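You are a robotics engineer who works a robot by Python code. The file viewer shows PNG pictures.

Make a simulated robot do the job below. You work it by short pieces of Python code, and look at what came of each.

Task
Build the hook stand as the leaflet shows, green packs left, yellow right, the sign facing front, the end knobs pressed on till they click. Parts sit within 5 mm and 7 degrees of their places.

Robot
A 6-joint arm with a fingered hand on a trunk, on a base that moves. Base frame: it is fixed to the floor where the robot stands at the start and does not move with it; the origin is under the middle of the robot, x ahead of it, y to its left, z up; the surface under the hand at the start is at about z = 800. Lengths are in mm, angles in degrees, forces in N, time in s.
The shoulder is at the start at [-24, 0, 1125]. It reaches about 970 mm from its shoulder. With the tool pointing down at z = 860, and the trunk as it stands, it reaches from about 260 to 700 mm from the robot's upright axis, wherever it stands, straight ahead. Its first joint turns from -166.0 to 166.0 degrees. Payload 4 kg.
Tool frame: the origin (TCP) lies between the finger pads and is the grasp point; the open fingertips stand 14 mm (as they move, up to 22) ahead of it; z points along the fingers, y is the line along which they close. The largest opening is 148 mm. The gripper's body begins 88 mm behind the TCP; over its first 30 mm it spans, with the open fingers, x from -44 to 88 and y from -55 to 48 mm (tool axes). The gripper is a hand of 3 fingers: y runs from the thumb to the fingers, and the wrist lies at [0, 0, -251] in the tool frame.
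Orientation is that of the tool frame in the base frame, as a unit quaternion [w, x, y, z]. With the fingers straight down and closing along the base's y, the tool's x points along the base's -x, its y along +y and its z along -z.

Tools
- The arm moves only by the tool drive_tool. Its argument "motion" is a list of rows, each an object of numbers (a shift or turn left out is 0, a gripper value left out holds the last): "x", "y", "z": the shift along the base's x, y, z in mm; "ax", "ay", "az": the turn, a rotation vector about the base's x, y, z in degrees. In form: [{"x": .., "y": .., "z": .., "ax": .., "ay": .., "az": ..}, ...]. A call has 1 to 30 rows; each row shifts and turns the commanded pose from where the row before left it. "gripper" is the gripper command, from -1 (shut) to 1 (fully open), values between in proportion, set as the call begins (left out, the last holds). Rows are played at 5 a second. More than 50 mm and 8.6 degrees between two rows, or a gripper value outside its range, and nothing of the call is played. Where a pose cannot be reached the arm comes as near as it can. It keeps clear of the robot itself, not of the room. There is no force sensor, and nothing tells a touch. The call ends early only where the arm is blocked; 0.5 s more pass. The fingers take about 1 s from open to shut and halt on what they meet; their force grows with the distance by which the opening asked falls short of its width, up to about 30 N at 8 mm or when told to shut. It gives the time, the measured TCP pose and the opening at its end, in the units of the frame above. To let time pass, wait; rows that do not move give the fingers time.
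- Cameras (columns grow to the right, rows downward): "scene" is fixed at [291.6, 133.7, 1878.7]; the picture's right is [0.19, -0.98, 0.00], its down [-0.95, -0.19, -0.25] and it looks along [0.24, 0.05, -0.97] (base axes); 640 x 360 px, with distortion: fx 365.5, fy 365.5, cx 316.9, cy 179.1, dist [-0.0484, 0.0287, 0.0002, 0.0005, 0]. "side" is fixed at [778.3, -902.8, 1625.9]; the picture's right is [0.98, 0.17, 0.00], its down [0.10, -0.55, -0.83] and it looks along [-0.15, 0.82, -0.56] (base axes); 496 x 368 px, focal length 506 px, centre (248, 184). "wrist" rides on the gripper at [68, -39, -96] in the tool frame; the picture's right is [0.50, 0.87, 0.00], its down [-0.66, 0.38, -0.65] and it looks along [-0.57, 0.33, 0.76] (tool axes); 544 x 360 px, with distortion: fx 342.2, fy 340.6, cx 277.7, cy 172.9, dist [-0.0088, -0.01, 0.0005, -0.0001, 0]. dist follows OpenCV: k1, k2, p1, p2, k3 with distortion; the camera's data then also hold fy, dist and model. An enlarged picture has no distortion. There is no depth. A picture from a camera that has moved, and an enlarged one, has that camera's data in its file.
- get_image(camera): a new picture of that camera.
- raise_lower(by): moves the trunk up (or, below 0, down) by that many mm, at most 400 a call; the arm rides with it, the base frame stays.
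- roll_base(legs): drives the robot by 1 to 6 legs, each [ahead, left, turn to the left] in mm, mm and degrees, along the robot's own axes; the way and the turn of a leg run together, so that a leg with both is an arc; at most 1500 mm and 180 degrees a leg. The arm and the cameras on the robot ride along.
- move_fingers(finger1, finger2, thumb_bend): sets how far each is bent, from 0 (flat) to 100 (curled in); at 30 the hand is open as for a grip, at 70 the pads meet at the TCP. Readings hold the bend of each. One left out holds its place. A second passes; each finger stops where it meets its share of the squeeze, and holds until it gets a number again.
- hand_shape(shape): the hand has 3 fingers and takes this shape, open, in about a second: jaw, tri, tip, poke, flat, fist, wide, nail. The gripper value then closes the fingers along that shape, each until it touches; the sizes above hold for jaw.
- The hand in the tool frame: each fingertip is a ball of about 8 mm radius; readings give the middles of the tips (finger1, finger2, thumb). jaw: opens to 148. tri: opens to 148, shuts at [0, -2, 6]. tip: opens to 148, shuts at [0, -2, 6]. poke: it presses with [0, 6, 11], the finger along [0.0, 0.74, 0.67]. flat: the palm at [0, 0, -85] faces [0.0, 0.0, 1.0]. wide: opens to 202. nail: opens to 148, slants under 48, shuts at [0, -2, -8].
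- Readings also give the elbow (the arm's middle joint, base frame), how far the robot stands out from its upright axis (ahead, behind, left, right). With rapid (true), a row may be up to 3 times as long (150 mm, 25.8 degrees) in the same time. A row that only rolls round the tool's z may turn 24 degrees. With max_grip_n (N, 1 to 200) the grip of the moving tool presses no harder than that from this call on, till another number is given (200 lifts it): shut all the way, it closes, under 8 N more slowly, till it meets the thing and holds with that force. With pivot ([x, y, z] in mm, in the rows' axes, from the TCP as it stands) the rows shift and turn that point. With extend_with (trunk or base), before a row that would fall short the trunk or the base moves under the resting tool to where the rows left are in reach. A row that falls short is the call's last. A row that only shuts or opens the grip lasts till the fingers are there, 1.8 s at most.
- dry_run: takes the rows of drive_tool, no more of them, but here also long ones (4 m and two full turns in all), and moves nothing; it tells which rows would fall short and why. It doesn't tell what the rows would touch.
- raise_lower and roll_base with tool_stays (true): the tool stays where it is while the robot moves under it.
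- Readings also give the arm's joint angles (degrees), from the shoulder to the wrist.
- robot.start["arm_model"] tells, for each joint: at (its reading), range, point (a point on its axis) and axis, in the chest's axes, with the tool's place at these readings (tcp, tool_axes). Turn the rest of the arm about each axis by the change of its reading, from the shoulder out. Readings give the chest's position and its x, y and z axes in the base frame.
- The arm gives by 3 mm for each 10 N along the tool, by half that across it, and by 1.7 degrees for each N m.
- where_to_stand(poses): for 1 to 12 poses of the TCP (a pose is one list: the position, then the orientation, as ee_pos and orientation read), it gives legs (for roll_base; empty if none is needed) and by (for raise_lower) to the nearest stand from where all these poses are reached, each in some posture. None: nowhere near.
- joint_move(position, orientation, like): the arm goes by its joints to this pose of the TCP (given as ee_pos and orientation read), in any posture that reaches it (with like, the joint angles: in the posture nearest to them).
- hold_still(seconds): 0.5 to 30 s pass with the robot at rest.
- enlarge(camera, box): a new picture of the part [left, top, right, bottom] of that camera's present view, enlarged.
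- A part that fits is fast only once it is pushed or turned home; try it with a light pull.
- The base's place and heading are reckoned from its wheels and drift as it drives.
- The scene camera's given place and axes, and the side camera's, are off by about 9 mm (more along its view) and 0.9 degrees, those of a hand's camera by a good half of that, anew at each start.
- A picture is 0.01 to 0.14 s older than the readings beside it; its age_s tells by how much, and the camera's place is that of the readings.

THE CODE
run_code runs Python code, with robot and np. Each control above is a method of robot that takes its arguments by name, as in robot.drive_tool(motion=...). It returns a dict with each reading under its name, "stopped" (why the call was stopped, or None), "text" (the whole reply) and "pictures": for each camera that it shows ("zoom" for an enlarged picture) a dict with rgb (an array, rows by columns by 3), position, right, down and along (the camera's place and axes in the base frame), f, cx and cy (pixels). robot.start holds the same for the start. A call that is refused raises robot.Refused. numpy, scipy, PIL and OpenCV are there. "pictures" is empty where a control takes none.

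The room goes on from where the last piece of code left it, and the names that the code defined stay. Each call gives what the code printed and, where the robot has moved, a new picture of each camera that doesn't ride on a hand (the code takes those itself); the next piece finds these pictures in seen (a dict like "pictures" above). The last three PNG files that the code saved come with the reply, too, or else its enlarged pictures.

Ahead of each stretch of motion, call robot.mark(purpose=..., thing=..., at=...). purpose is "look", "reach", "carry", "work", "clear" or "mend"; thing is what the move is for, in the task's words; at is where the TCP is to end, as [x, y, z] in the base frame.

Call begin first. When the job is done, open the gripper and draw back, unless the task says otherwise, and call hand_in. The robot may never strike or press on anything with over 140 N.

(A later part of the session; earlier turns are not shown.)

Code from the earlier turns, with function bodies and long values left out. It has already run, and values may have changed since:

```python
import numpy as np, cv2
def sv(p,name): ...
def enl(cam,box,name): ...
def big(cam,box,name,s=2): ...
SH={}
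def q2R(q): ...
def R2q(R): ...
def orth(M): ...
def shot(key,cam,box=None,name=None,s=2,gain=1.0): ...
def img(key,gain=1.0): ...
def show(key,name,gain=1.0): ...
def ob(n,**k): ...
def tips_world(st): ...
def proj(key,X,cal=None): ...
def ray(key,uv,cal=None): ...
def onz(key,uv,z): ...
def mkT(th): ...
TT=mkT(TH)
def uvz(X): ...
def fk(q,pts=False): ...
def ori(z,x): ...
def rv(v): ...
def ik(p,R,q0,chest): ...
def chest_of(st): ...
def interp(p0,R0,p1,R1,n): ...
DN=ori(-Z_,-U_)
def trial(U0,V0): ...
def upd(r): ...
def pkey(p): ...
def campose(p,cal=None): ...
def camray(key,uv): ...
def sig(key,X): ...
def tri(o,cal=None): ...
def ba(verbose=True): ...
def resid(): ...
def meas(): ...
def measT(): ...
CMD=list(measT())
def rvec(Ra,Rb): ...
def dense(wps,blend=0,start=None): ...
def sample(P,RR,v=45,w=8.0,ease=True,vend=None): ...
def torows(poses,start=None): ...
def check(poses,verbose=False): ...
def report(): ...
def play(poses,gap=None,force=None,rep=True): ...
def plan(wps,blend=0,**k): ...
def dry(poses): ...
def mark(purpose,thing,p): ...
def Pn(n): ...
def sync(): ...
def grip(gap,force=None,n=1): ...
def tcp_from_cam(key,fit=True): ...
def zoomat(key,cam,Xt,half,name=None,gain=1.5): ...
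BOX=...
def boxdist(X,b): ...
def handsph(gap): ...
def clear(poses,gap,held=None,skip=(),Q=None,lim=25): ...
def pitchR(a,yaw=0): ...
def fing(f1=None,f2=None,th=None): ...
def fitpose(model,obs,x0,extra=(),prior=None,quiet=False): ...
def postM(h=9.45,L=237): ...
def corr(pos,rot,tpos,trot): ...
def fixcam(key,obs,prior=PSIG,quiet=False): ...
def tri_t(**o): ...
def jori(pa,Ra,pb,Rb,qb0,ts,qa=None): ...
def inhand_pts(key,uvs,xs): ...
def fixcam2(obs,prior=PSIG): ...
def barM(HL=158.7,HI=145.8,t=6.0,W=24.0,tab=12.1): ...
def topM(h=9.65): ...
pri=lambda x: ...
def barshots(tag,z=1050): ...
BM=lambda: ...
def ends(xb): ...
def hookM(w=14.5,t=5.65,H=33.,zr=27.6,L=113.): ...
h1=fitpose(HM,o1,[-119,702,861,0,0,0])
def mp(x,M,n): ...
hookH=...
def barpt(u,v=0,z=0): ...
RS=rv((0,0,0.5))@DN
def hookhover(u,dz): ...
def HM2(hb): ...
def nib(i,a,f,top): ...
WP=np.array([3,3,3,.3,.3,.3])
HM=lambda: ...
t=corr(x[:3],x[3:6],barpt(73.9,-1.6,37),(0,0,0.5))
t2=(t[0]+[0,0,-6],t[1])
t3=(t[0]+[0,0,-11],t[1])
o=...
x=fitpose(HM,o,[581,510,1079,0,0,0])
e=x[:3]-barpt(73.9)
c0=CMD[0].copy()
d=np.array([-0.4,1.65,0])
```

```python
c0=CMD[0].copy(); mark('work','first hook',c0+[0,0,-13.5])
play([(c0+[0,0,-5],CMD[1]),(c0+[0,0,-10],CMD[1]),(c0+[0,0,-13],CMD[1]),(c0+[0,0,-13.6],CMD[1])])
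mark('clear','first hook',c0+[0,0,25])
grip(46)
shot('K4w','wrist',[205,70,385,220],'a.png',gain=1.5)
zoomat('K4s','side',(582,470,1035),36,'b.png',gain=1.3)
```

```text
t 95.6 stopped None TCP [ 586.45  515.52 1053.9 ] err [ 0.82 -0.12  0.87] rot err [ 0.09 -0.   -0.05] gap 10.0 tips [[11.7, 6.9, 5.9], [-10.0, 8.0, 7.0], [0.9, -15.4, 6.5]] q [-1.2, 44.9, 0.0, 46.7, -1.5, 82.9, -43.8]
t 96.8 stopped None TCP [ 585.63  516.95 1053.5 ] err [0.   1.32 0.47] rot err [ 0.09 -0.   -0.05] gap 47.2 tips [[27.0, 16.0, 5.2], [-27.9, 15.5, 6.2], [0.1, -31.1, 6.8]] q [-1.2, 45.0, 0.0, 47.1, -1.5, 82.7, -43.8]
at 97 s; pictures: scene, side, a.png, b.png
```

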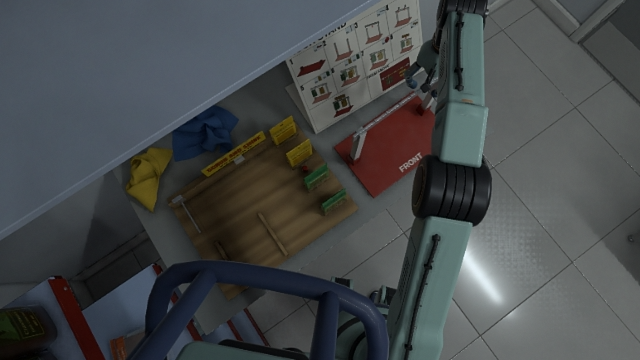

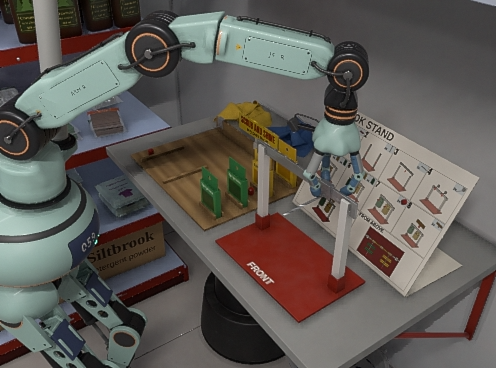

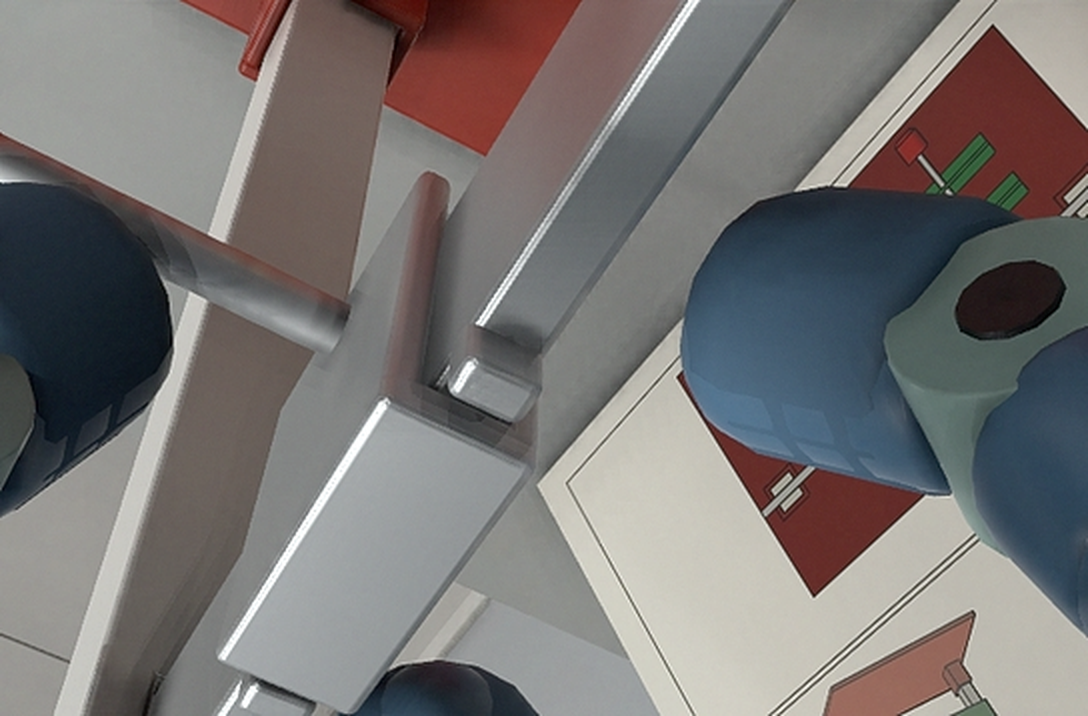

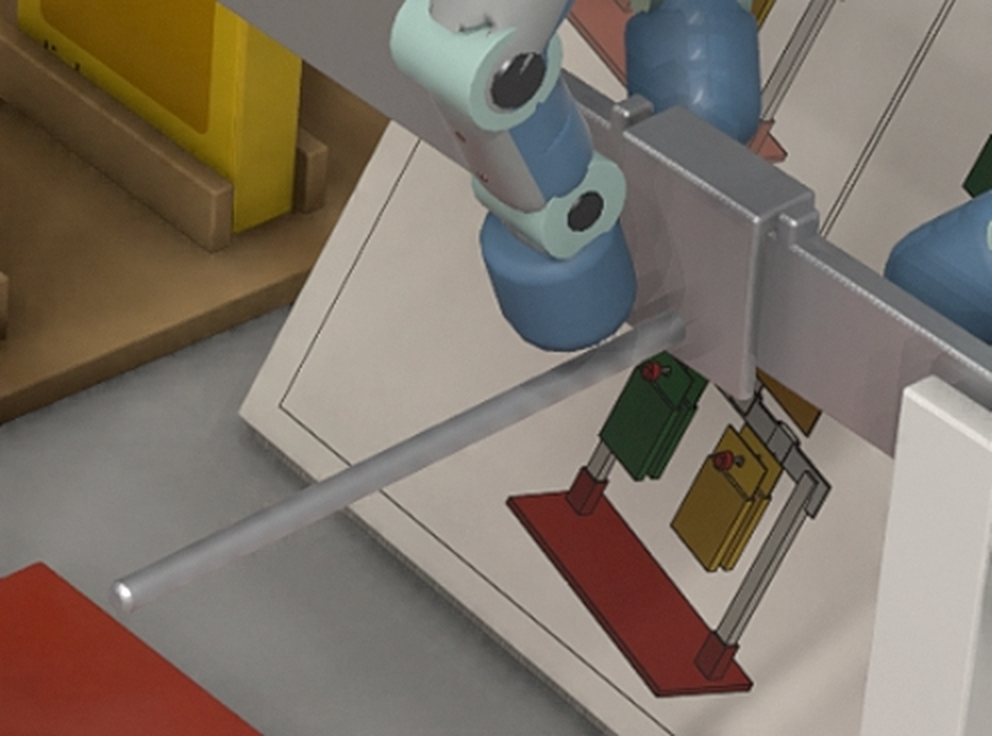

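```python
BOX['hookR']=((565,394,1015),(598,517,1056))
RH1=rv((0,0,h1[5]))@DN; tcpH=h1[:3]+[0,4.5,-1.7]+[0.2,-0.1,1.1]
pb=tcpH+[0,0,40]
wp=[(CMD[0]+[-3,-2,42],CMD[1]),((480,485,1100),RS),((270,490,1090),RS),((60,600,1020),RH1),((-100,695,960),RH1),(pb+[0,0,15],RH1),(pb,RH1)]
ps=plan(wp,blend=30,v=48,vend=[0.55,0.25,0.08]); Q=check(ps); clear(ps,47,None,Q=Q,lim=40)
d=robot.dry_run(motion=torows(ps[:30]))['text']; print(d)
if d.startswith('every row'):
    mark('reach','second hook',tcpH)
    play(ps)
    shot('W60','wrist',None,'b.png',gain=1.6)
    shot('W61','wrist',[195,50,345,150],'a.png',gain=1.7)
    print([(n,proj('W61',TT@mp(h1,HM(),n)).round(0)) for n in ('FL','FR','BR','BL','bL','root')])
```

```text
rows 21 ik err 0.0 end q [-67.  62.   0.  47.  -8.  68.  23.] max dq [ 6.  9.  0. 15.  1.  7.  6.] min|q6| 58.0
clearance (mm,row) {('hand', 'postR'): (19, 0), ('hand', 'xbar'): (9, 0), ('hand', 'hookR'): (4, 0), ('hand', 'cab'): (34, 1), ('hand', 'postL'): (32, 6), ('hand', 'rail'): (28, 20)}
every row is in reach
fingertips at the last pose, as now bent (base frame): [[393.0, 625.0, 895.0], [431.0, 587.0, 895.0], [379.0, 572.0, 895.0]]
t 101.4 stopped None TCP [-119.17  706.91  900.  ] err [ 0.02 -0.29 -1.25] rot err [0.11 0.04 0.15] gap 47.2 tips [[27.0, 16.0, 5.2], [-27.9, 15.5, 6.2], [0.1, -31.1, 6.8]] q [-66.8, 62.3, 0.0, 47.0, -7.5, 68.0, 23.0]
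[('FL', array([558., 300.])), ('FR', array([341., 644.])), ('BR', array([494., 717.])), ('BL', array([722., 389.])), ('bL', array([575.,  83.])), ('root', array([472., 278.]))]
at 101 s; pictures: scene, side, b.png, a.png
```

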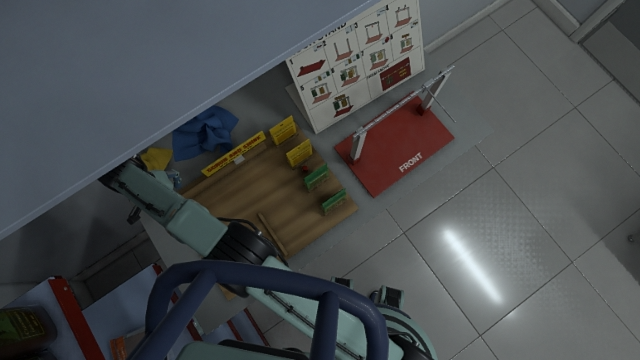

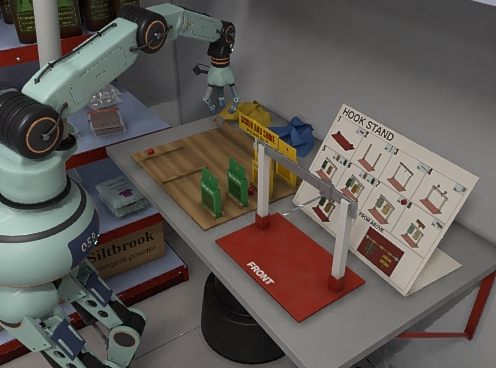

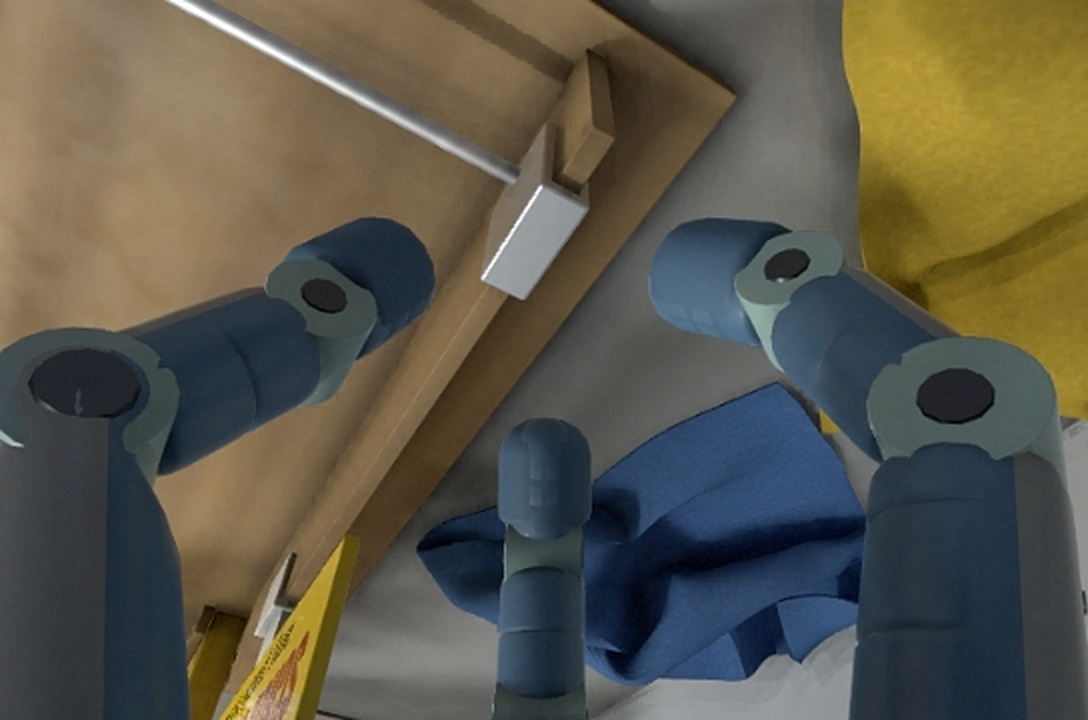

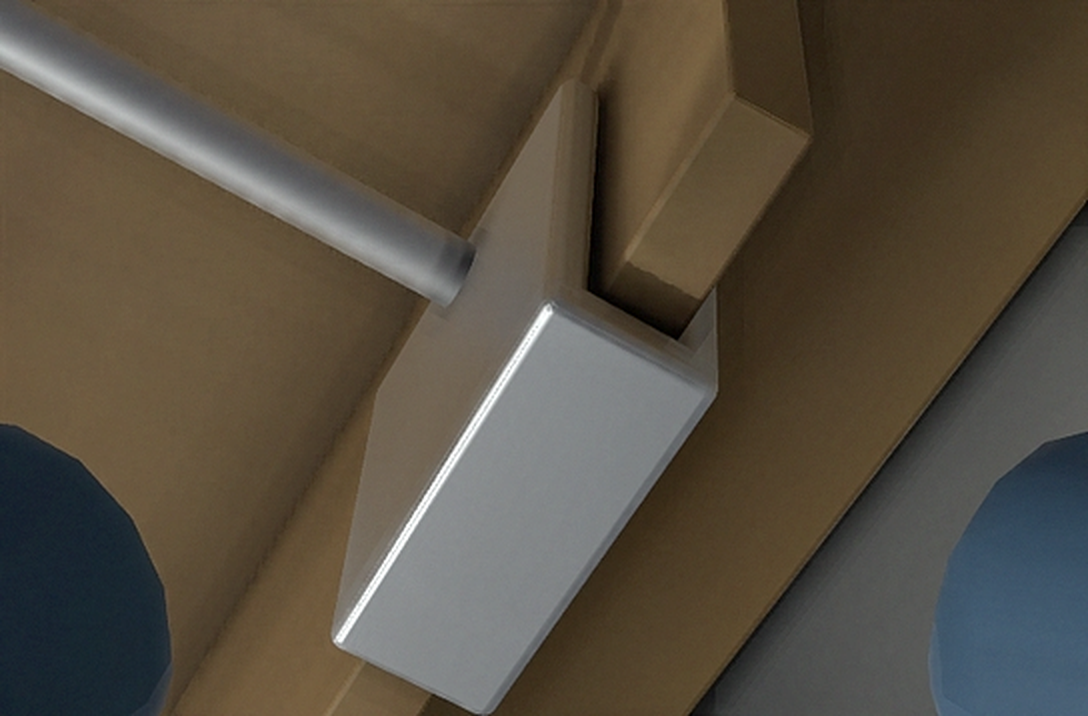

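```python
t=fixcam2([('W61',mp(h1,HM(),n),uv) for n,uv in (('FL',(549,302)),('FR',(332,643)),('BR',(486,718)),('BL',(719,392)),('bL',(567,78)),('root',(459,272)))])
off=t-CMD[0]; off[2]*=0.5
tgt=h1[:3]+[0,4.5,-1.7]-off
play(plan([(tgt,RH1)],v=22,vend=[0.55,0.25,0.08]))
fing(67.5,67.5,67.5)
mark('carry','second hook',(434.2,512,1052))
play(plan([(CMD[0]+[0,-0.8,8],CMD[1]),(CMD[0]+[0,-1.2,45],CMD[1])],v=13,vend=[0.6]))
shot('W62','wrist',None,'a.png',gain=1.6)
```

```text
camfix [ 0.32 -0.26  0.74 -0.06  0.07  0.01] [[-0.4, 3.7], [-0.1, -1.3], [0.7, 0.7], [4.6, 4.1], [-0.1, -2.0], [-4.6, -4.2]]
TCP fit [-119.42  706.51  899.49] fit-CMD [-0.23 -0.69 -1.76]
t 102.7 stopped None TCP [-119.43  707.62  861.1 ] err [-0.27 -0.37  0.07] rot err [0.11 0.04 0.15] gap 47.2 tips [[27.0, 16.0, 5.2], [-27.9, 15.5, 6.2], [0.1, -31.1, 6.8]] q [-66.3, 65.4, 0.0, 47.2, -7.7, 64.6, 23.1]
t 104.0 stopped None TCP [-119.58  707.34  861.5 ] err [-0.42 -0.65  0.47] rot err [0.11 0.04 0.15] gap 12.3 tips [[13.2, 8.9, 6.6], [-11.8, 9.1, 6.9], [-0.2, -14.8, 7.3]] q [-66.3, 65.4, 0.0, 47.2, -7.7, 64.6, 23.1]
bend [65.0, 66.0, 68.0]
t 105.6 stopped None TCP [-119.24  706.84  906.6 ] err [-0.08  0.05  0.57] rot err [0.11 0.04 0.15] gap 11.0 tips [[12.0, 7.8, 5.4], [-10.2, 8.0, 6.0], [-0.3, -15.7, 5.2]] q [-66.9, 61.6, 0.0, 47.3, -7.5, 68.3, 23.1]
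at 106 s; pictures: scene, side, a.png
```

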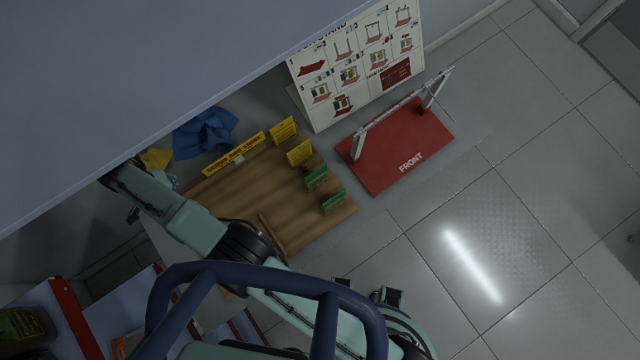

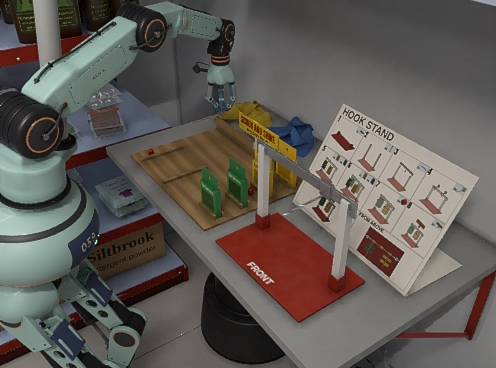

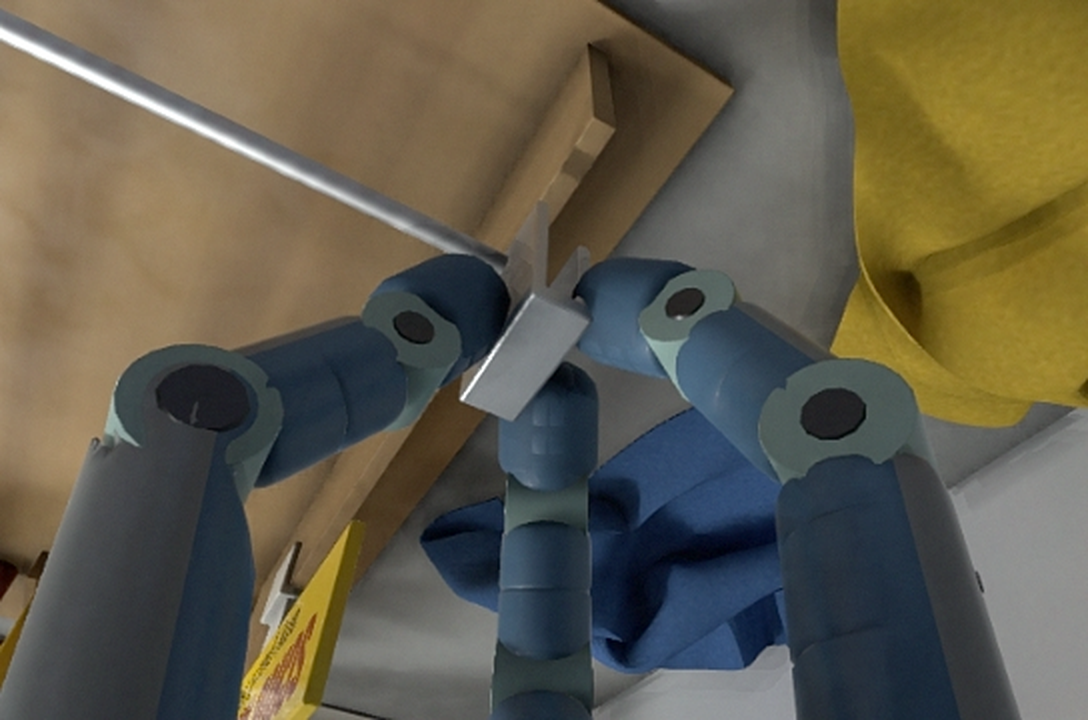

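```python
RK=rv((-2.3,0.6,-1.3))@RS
tgt=np.array([436.5,512.0,1090.])
wp=[(CMD[0]+[3,-15,50],CMD[1]),((60,580,1025),RS),((250,470,1092),RK),((380,470,1104),RK),(tgt+[0,-8,9],RK),(tgt,RK)]
ps=plan(wp,blend=32,v=46,vend=[0.55,0.25,0.08]); Q=check(ps); clear(ps,11,hookH,Q=Q,lim=45)
d=robot.dry_run(motion=torows(ps[:30]))['text']; print(d)
if d.startswith('every row'):
    play(ps)
    shot('L1w','wrist',[205,70,385,220],'a.png',gain=1.5)
    zoomat('L1s','side',(434,470,1062),34,'b.png',gain=1.3)
    shot('L1w2','wrist',None,'c.png',gain=1.4)
```

```text
rows 18 ik err 0.0 end q [-12.  24.   0.  78.  -3.  72. -33.] max dq [ 6.  8.  0. 11.  1.  4.  6.] min|q6| 57.0
clearance (mm,row) {('held', 'rail'): (32, 0), ('hand', 'cab'): (33, 14), ('hand', 'xbar'): (18, 17), ('held', 'xbar'): (2, 17), ('hand', 'postL'): (40, 14), ('held', 'postL'): (30, 14)}
every row is in reach
fingertips at the last pose, as now bent (base frame): [[666.0, 84.0, 1084.0], [682.0, 67.0, 1083.0], [657.0, 58.0, 1085.0]]
t 109.8 stopped None TCP [ 436.11  514.31 1090.2 ] err [-0.39  2.31  0.2 ] rot err [-0.02 -0.06 -0.27] gap 10.6 tips [[11.6, 6.0, 6.7], [-10.6, 8.1, 5.6], [0.2, -15.0, 5.7]] q [-12.3, 24.5, 0.0, 78.1, -2.5, 72.3, -32.4]
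at 110 s; pictures: scene, side, a.png, b.png, c.png
```

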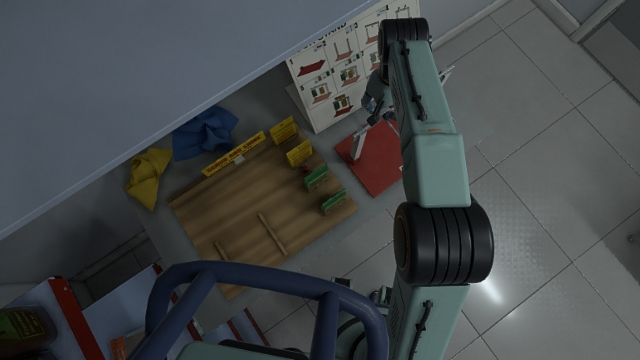

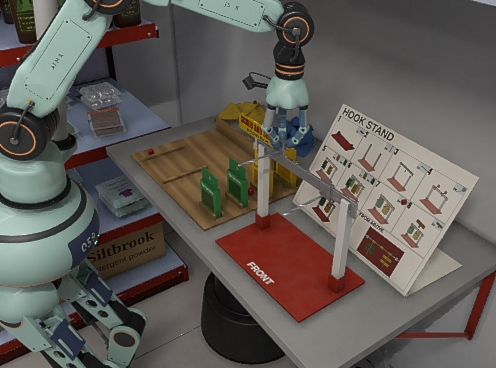

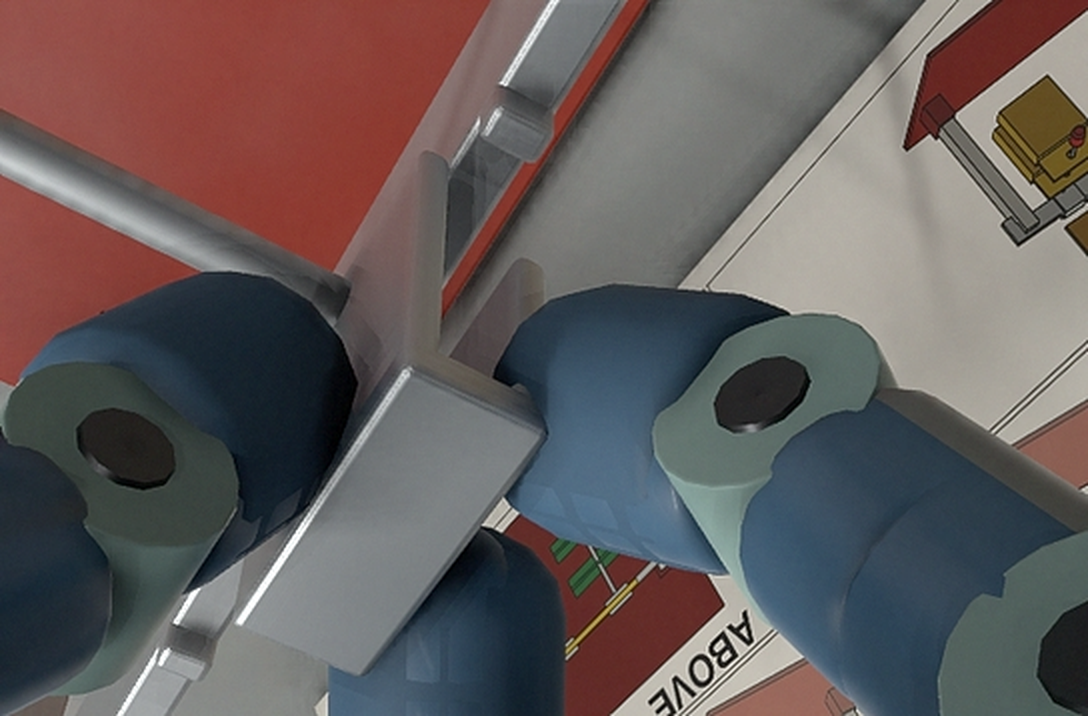

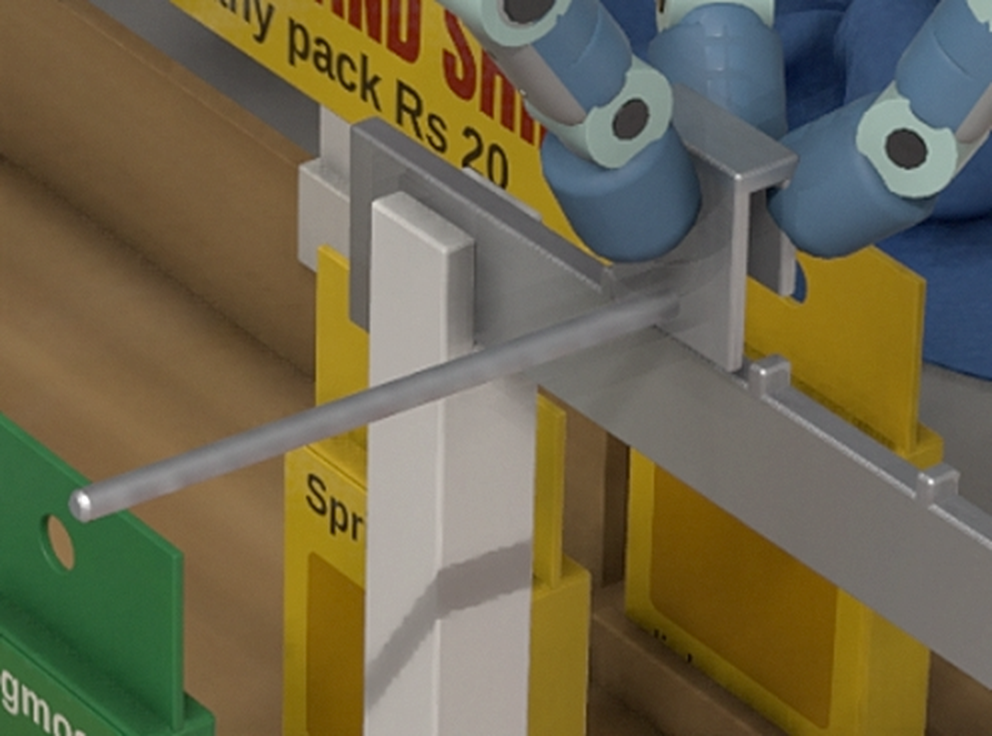

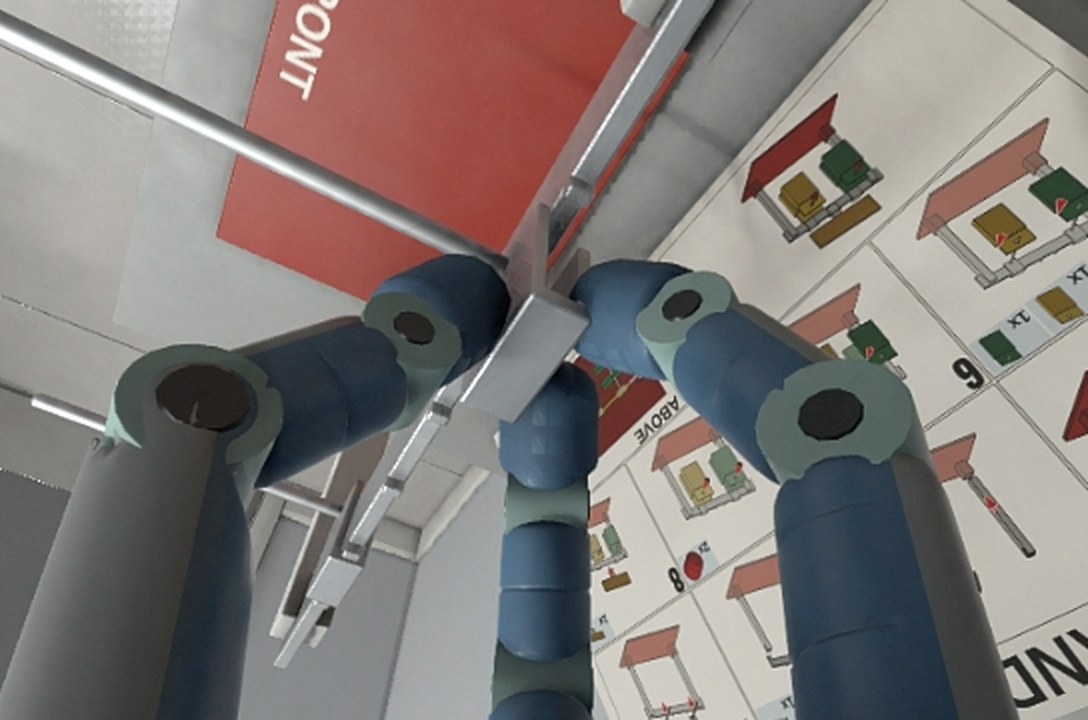

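```python
print([proj('L1s',TT@nib(i,'R','F',1)).round(0) for i in (2,3)])
fixcam2([('L1w',nib(1,'L','F',0),(498,84)),('L1w',nib(1,'L','B',0),(551,113)),('L1w',nib(3,'L','F',0),(172,623)),('L1w',nib(3,'L','B',0),(213,640)),('L1w2',Pn('bFR'),(215,236)),('L1w2',Pn('bBL'),(690,53)),('L1w2',barpt(159.3,-2.75),(273,664)),('L1w2',barpt(159.3,2.75),(286,669))],prior=WP)
o=[('L1s','FR',(740,180)),('L1s','BR',(798,158)),('L1s','bR',(732,372)),('L1s','tip',(78,506)),('L1s','root',(673,306)),('L1s','kR',(794,291)),
('L1w','FL',(408,366)),('L1w','BL',(548,431)),('L1w','FR',(236,624)),('L1w','BR',(360,677)),('L1w','bL',(424,149)),('L1w','kL',(540,261))]
x=fitpose(HM,o,[434,509,1091,0,0,0]); print(x[:3]-barpt(-73.9))
t=corr(x[:3],x[3:6],barpt(-73.9,-1.3,36.5),(0,0,0.5)); t2=(t[0]+[0,0,-6],t[1]); t3=(t[0]+[0,0,-10.5],t[1])
print(t[0]-CMD[0])
if np.linalg.norm(t[0]-CMD[0])<8:
    play([t,t2,t3,t3])
    shot('L2w','wrist',[205,70,385,220],'a.png',gain=1.5)
    zoomat('L2s','side',(434,470,1052),34,'b.png',gain=1.3)
    shot('L2w2','wrist',None,'c.png',gain=1.4)
```

```text
[array([764., 375.]), array([930., 484.])]
camfix [-1.36 -0.09 -1.11  0.27  0.64 -0.01] [[2.1, -8.2], [1.4, -7.7], [-2.0, 4.3], [-5.3, 3.5], [-0.1, -2.8], [-93.1, 142.9], [1.2, -0.3], [1.3, 1.3]]
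TCP fit [ 434.64  511.8  1089.97] fit-CMD [-1.86 -0.2  -0.03]
pos [ 435.55  508.39 1090.61] rot [-0.9  -0.71 -0.7 ] extra [] sd [0.08 0.06 0.1  0.13 0.27 0.17]
[('L1s', 'FR', [1.0, 1.0]), ('L1s', 'BR', [-2.0, -0.0]), ('L1s', 'bR', [3.0, 2.0]), ('L1s', 'tip', [-1.0, -1.0]), ('L1s', 'root', [2.0, 2.0]), ('L1s', 'kR', [1.0, -3.0]), ('L1w', 'FL', [-2.0, 0.0]), ('L1w', 'BL', [2.0, -1.0]), ('L1w', 'FR', [-1.0, 4.0]), ('L1w', 'BR', [-2.0, 5.0]), ('L1w', 'bL', [0.0, -6.0]), ('L1w', 'kL', [1.0, -9.0])]
[ 1.32 -0.36 37.46]
[-1.44 -0.87 -0.88]
t 110.7 stopped None TCP [ 435.04  510.8  1079.1 ] err [-0.02 -0.33  0.48] rot err [-0.06 -0.42 -0.14] gap 10.6 tips [[11.6, 6.0, 6.7], [-10.6, 8.1, 5.6], [0.2, -15.0, 5.7]] q [-11.9, 24.2, 0.0, 80.5, -1.7, 69.7, -34.4]
at 111 s; pictures: scene, side, a.png, b.png, c.png
```

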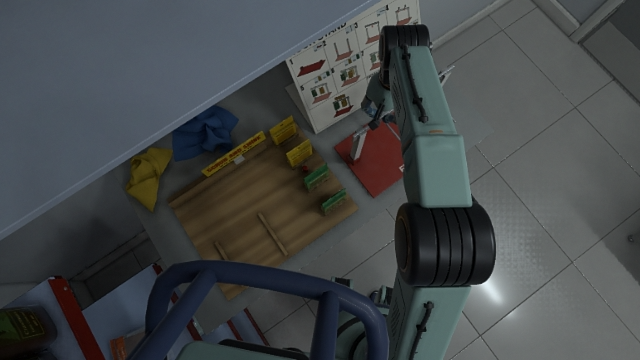

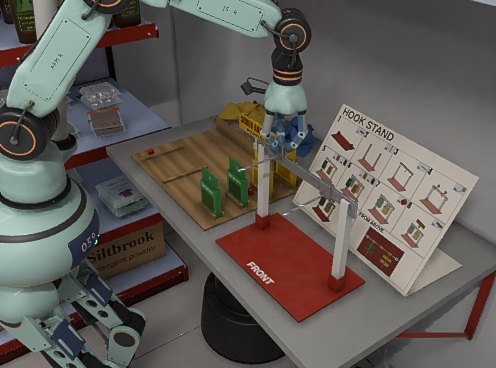

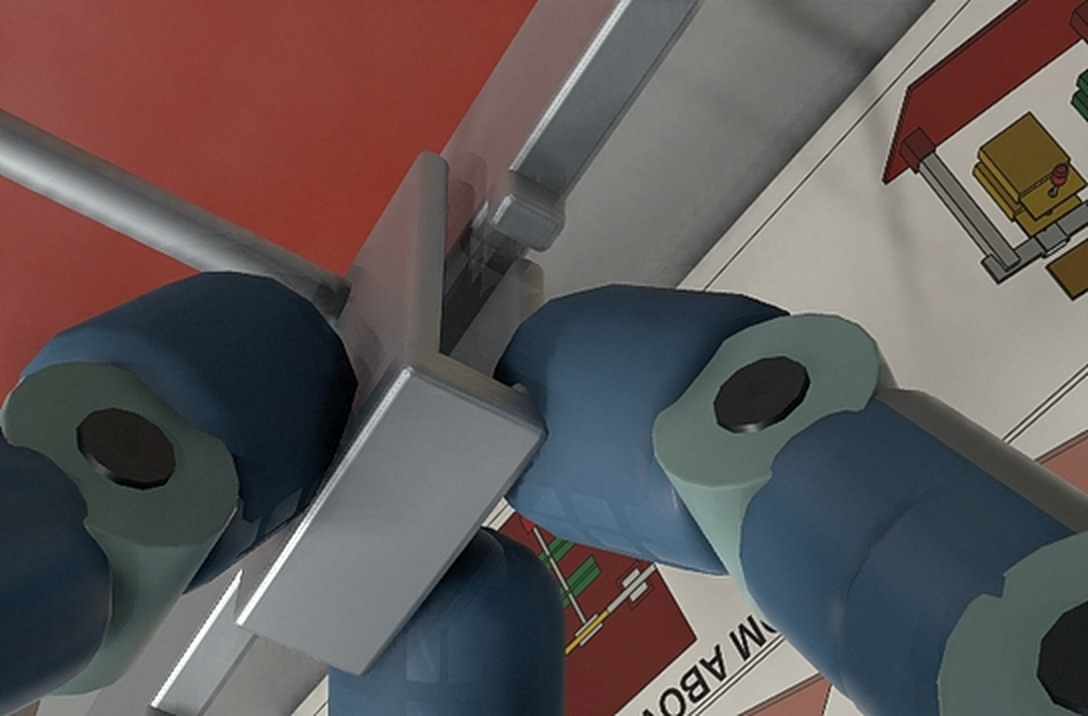

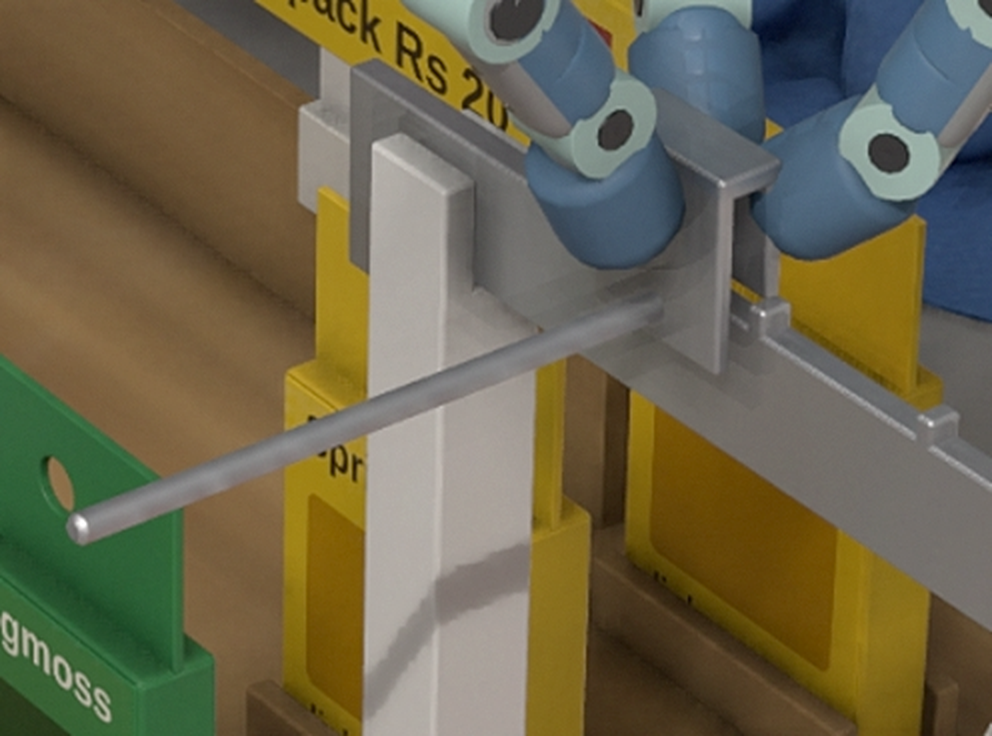

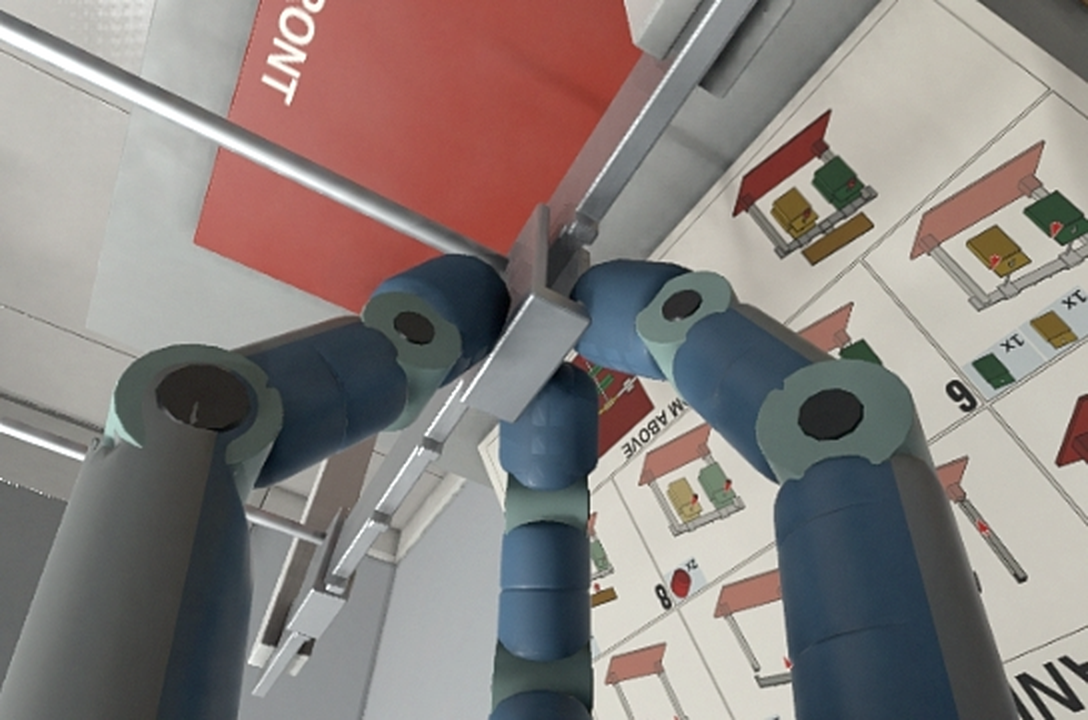

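```python
fixcam2([('L2w',nib(1,'L','F',0),(509,169)),('L2w',nib(1,'L','B',0),(562,199)),('L2w',nib(3,'L','F',0),(150,707)),('L2w2',Pn('bFR'),(193,242)),('L2w2',barpt(159.3,-2.75),(251,693)),('L2w2',barpt(159.3,2.75),(264,698))],prior=WP)
o=[('L2s','FR',(724,185)),('L2s','BR',(782,162)),('L2s','bR',(718,376)),('L2s','tip',(76,530)),('L2s','root',(657,310)),('L2s','kR',(779,296)),
('L2w','FL',(408,366)),('L2w','BL',(548,431)),('L2w','FR',(236,624)),('L2w','BR',(360,677)),('L2w','bL',(424,149)),('L2w','kL',(540,261))]
x=fitpose(HM,o,[434,509,1079,0,0,0]); e=x[:3]-barpt(-73.9); kl=mp(x,HM(),'kL')-barpt(-73.9-14.57,5.78); kr=mp(x,HM(),'kR')-barpt(-73.9+14.57,5.78); print(e,kl,kr)
d=-(kl+kr)/2*[1,1,0]+[0,0.1,0]
if np.abs(d).max()<3:
    c0=CMD[0].copy()
    play([(c0+d+[0,0,-0.5],CMD[1]),(c0+d+[0,0,-3],CMD[1]),(c0+d+[0,0,-7],CMD[1]),(c0+d+[0,0,-11],CMD[1])])
    shot('L3w','wrist',[205,70,385,220],'a.png',gain=1.5)
    zoomat('L3s','side',(434,470,1042),34,'b.png',gain=1.3)
```

```text
camfix [-0.66 -1.72  1.79 -0.06  0.3   0.16] [[2.4, -0.9], [-1.7, -1.3], [0.0, 2.9], [-0.1, 0.1], [0.3, -1.1], [-0.2, 0.6]]
TCP fit [ 434.82  510.78 1076.14] fit-CMD [-0.24 -0.36 -2.48]
pos [ 434.05  506.54 1079.33] rot [-0.12 -0.9   0.72] extra [] sd [0.07 0.06 0.09 0.12 0.23 0.15]
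[('L2s', 'FR', [2.0, -1.0]), ('L2s', 'BR', [-0.0, -2.0]), ('L2s', 'bR', [2.0, 1.0]), ('L2s', 'tip', [-1.0, -1.0]), ('L2s', 'root', [1.0, -0.0]), ('L2s', 'kR', [2.0, -2.0]), ('L2w', 'FL', [-1.0, 2.0]), ('L2w', 'BL', [-2.0, -0.0]), ('L2w', 'FR', [2.0, -2.0]), ('L2w', 'BR', [-2.0, -1.0]), ('L2w', 'bL', [1.0, 0.0]), ('L2w', 'kL', [-1.0, -5.0])]
[-0.18 -2.22 26.19] [ 0.16 -2.32  2.96] [ 0.16 -2.21  3.41]
t 111.8 stopped None TCP [ 435.93  512.48 1066.6 ] err [ 1.03 -1.02 -1.02] rot err [-0.06 -0.42 -0.14] gap 10.6 tips [[11.6, 6.0, 6.7], [-10.6, 8.1, 5.6], [0.2, -15.0, 5.7]] q [-12.0, 25.0, 0.0, 81.2, -1.7, 68.2, -34.2]
at 112 s; pictures: scene, side, a.png, b.png
```

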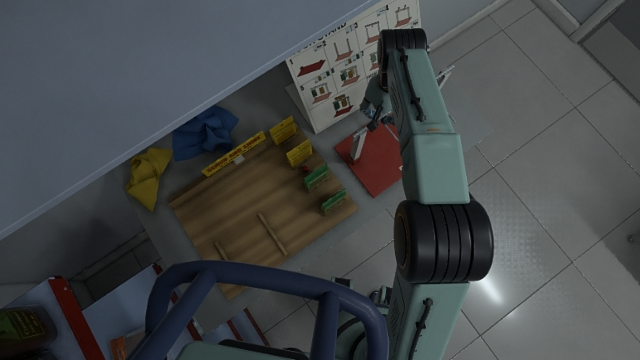

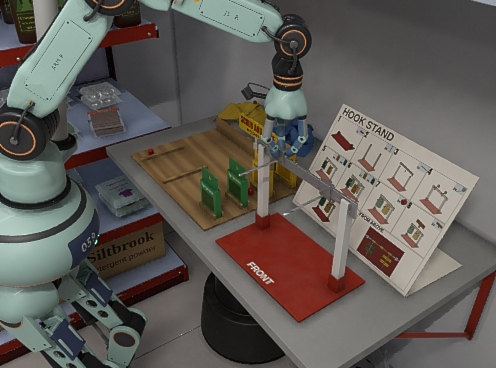

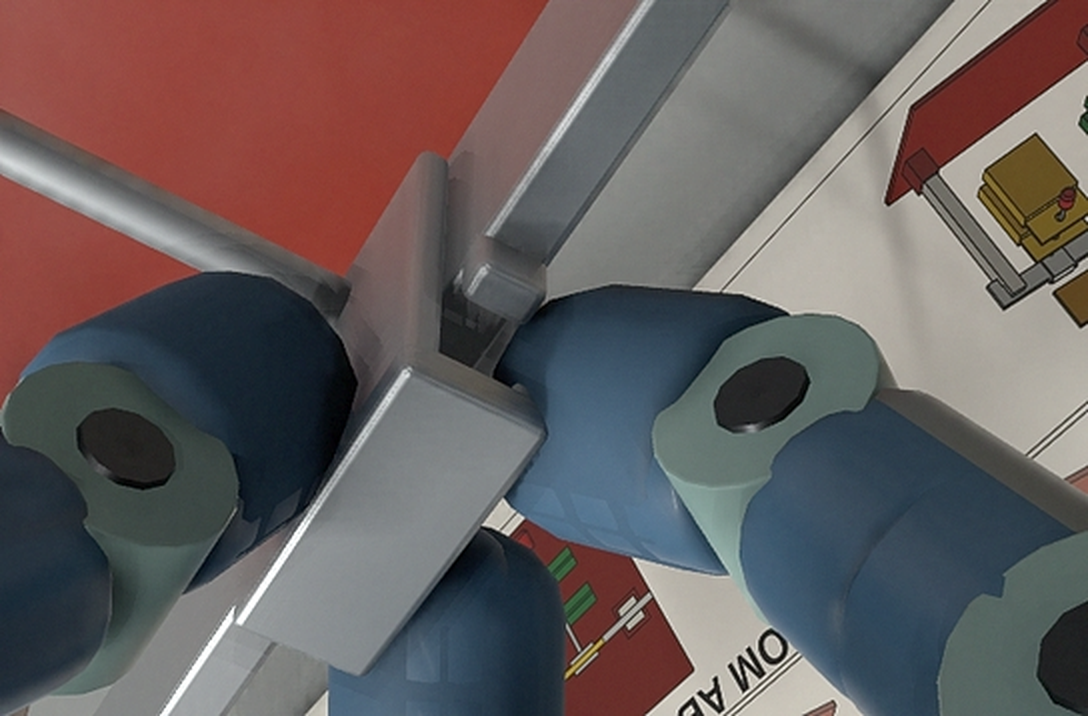

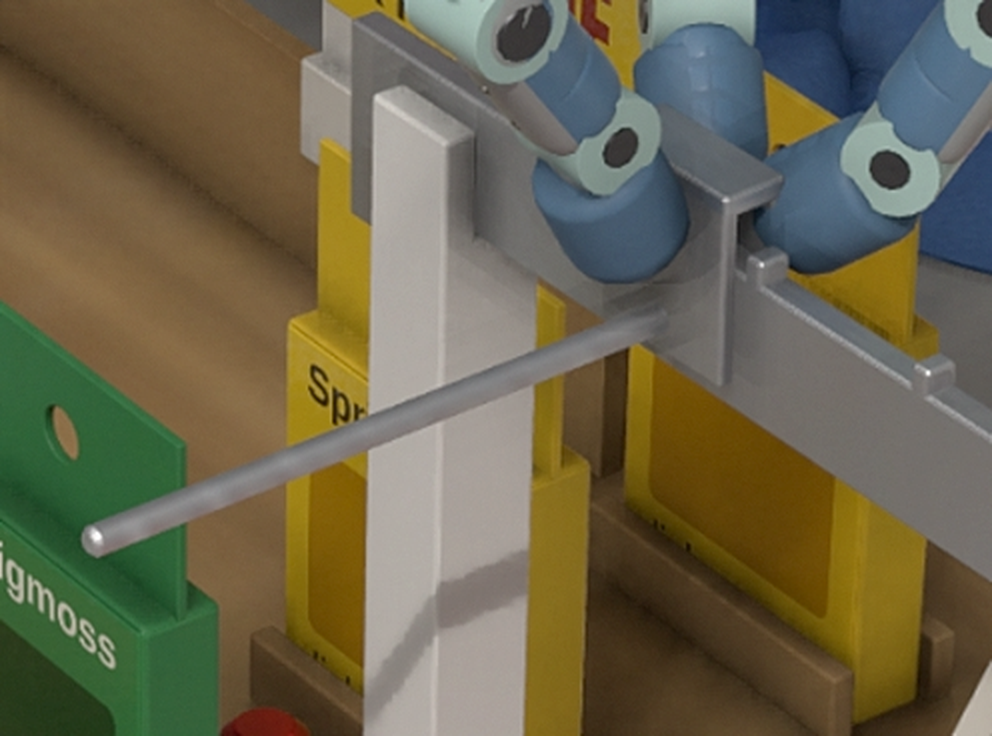

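```python
c0=CMD[0].copy(); R0=CMD[1].copy(); mark('work','second hook',c0+[0,0,-13.5])
play([(c0+[0,0,-5],R0),(c0+[0,0,-10],R0),(c0+[0,0,-13],R0),(c0+[0,0,-13.6],R0)])
zoomat('s1','side',barpt(-74,-20,-10),45,'a.png')
zoomat('w1','wrist',barpt(-74,-10,-10),110,'b.png')
```

```text
t 112.7 stopped None TCP [ 436.26  511.69 1056.6 ] err [ 1.36 -1.81  2.58] rot err [ 0.09 -0.48  0.  ] gap 10.3 tips [[11.6, 6.0, 6.7], [-10.8, 8.2, 4.9], [0.2, -15.0, 5.7]] q [-11.9, 25.5, 0.0, 82.2, -1.7, 66.6, -34.3]
at 113 s; pictures: scene, side, a.png, b.png
```

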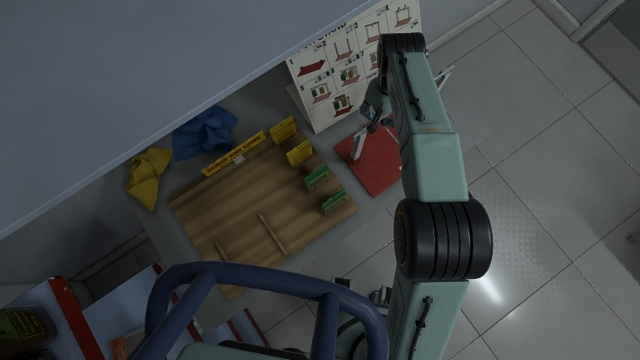

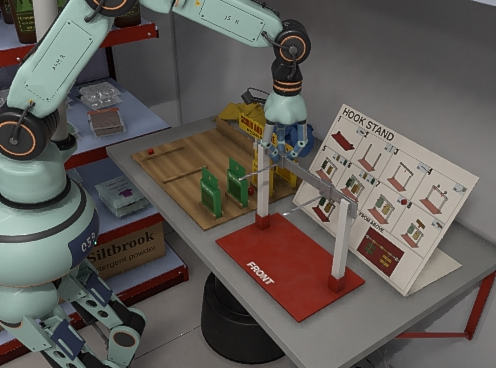

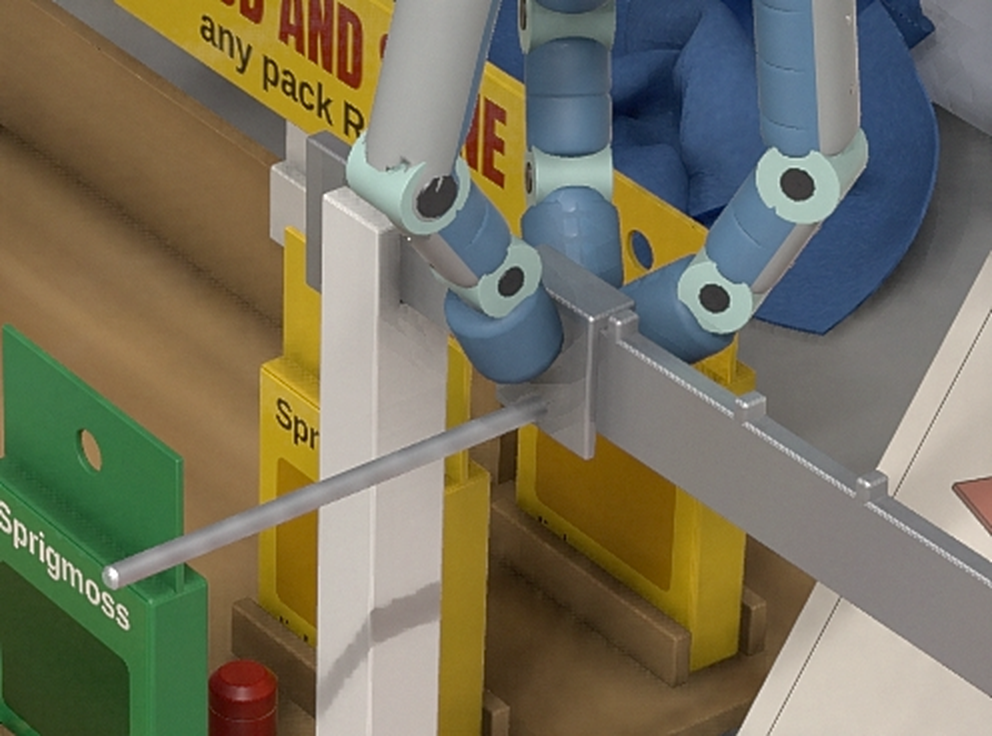

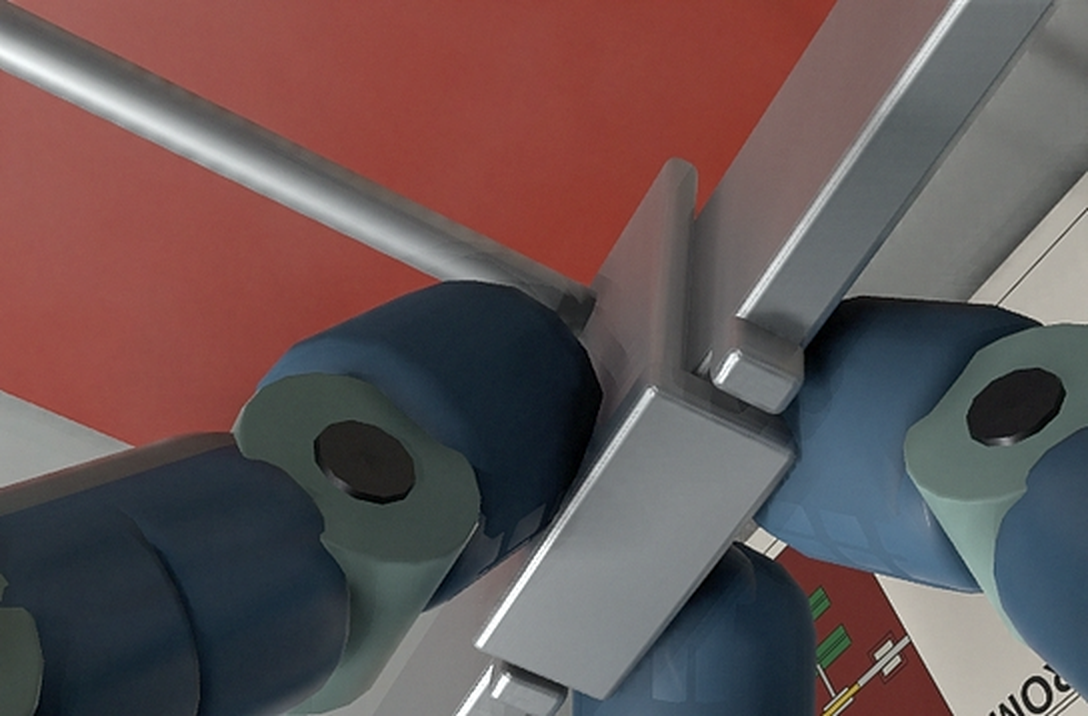

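```python
zoomat('s2','side',barpt(74,-20,-10),42,'a.png')
zoomat('s1','side',barpt(-74,-20,-10),42,'b.png')
print(HM())
print(WP)
for i in range(6): print(i, nib(i,'L','F',True))
print(list(SH.keys())[-30:])
```

```text
{'FL': (np.float64(-14.571741422625866), np.float64(-5.776159909814411), 0), 'FR': (np.float64(14.571741422625866), np.float64(-5.776159909814411), 0), 'BL': (np.float64(-14.571741422625866), np.float64(5.776159909814411), 0), 'BR': (np.float64(14.571741422625866), np.float64(5.776159909814411), 0), 'bL': (np.float64(-14.571741422625866), np.float64(-5.776159909814411), np.float64(-32.54281908321717)), 'bR': (np.float64(14.571741422625866), np.float64(-5.776159909814411), np.float64(-32.54281908321717)), 'root': (0, np.float64(-5.776159909814411), np.float64(-27.92958879172394)), 'tip': (0, np.float64(-113.62494804744296), np.float64(-27.92958879172394)), 'kL': (np.float64(-14.571741422625866), np.float64(5.776159909814411), -23.0), 'kR': (np.float64(14.571741422625866), np.float64(5.776159909814411), -23.0)}
[3.  3.  3.  0.3 0.3 0.3]
0 [ 598.45  507.48 1057.47]
1 [ 415.06  505.84 1057.44]
2 [ 450.66  506.16 1057.45]
3 [ 489.15  506.5  1057.45]
4 [ 524.35  506.82 1057.46]
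5 [ 562.85  507.16 1057.46]
['W53', 'W54', 'S54', 'K1w', 'K1s', 'K1c', 'K1w2', 'K1w3', 'K2w', 'K2s', 'K2w2', 'K3w', 'K3s', 'K4w', 'K4s', 'W60', 'W61', 'W62', 'L1w', 'L1s', 'L1w2', 'L2w', 'L2s', 'L2w2', 'L3w', 'L3s', 's1', '_w', 'w1', 's2']
at 113 s; pictures: a.png, b.png
```

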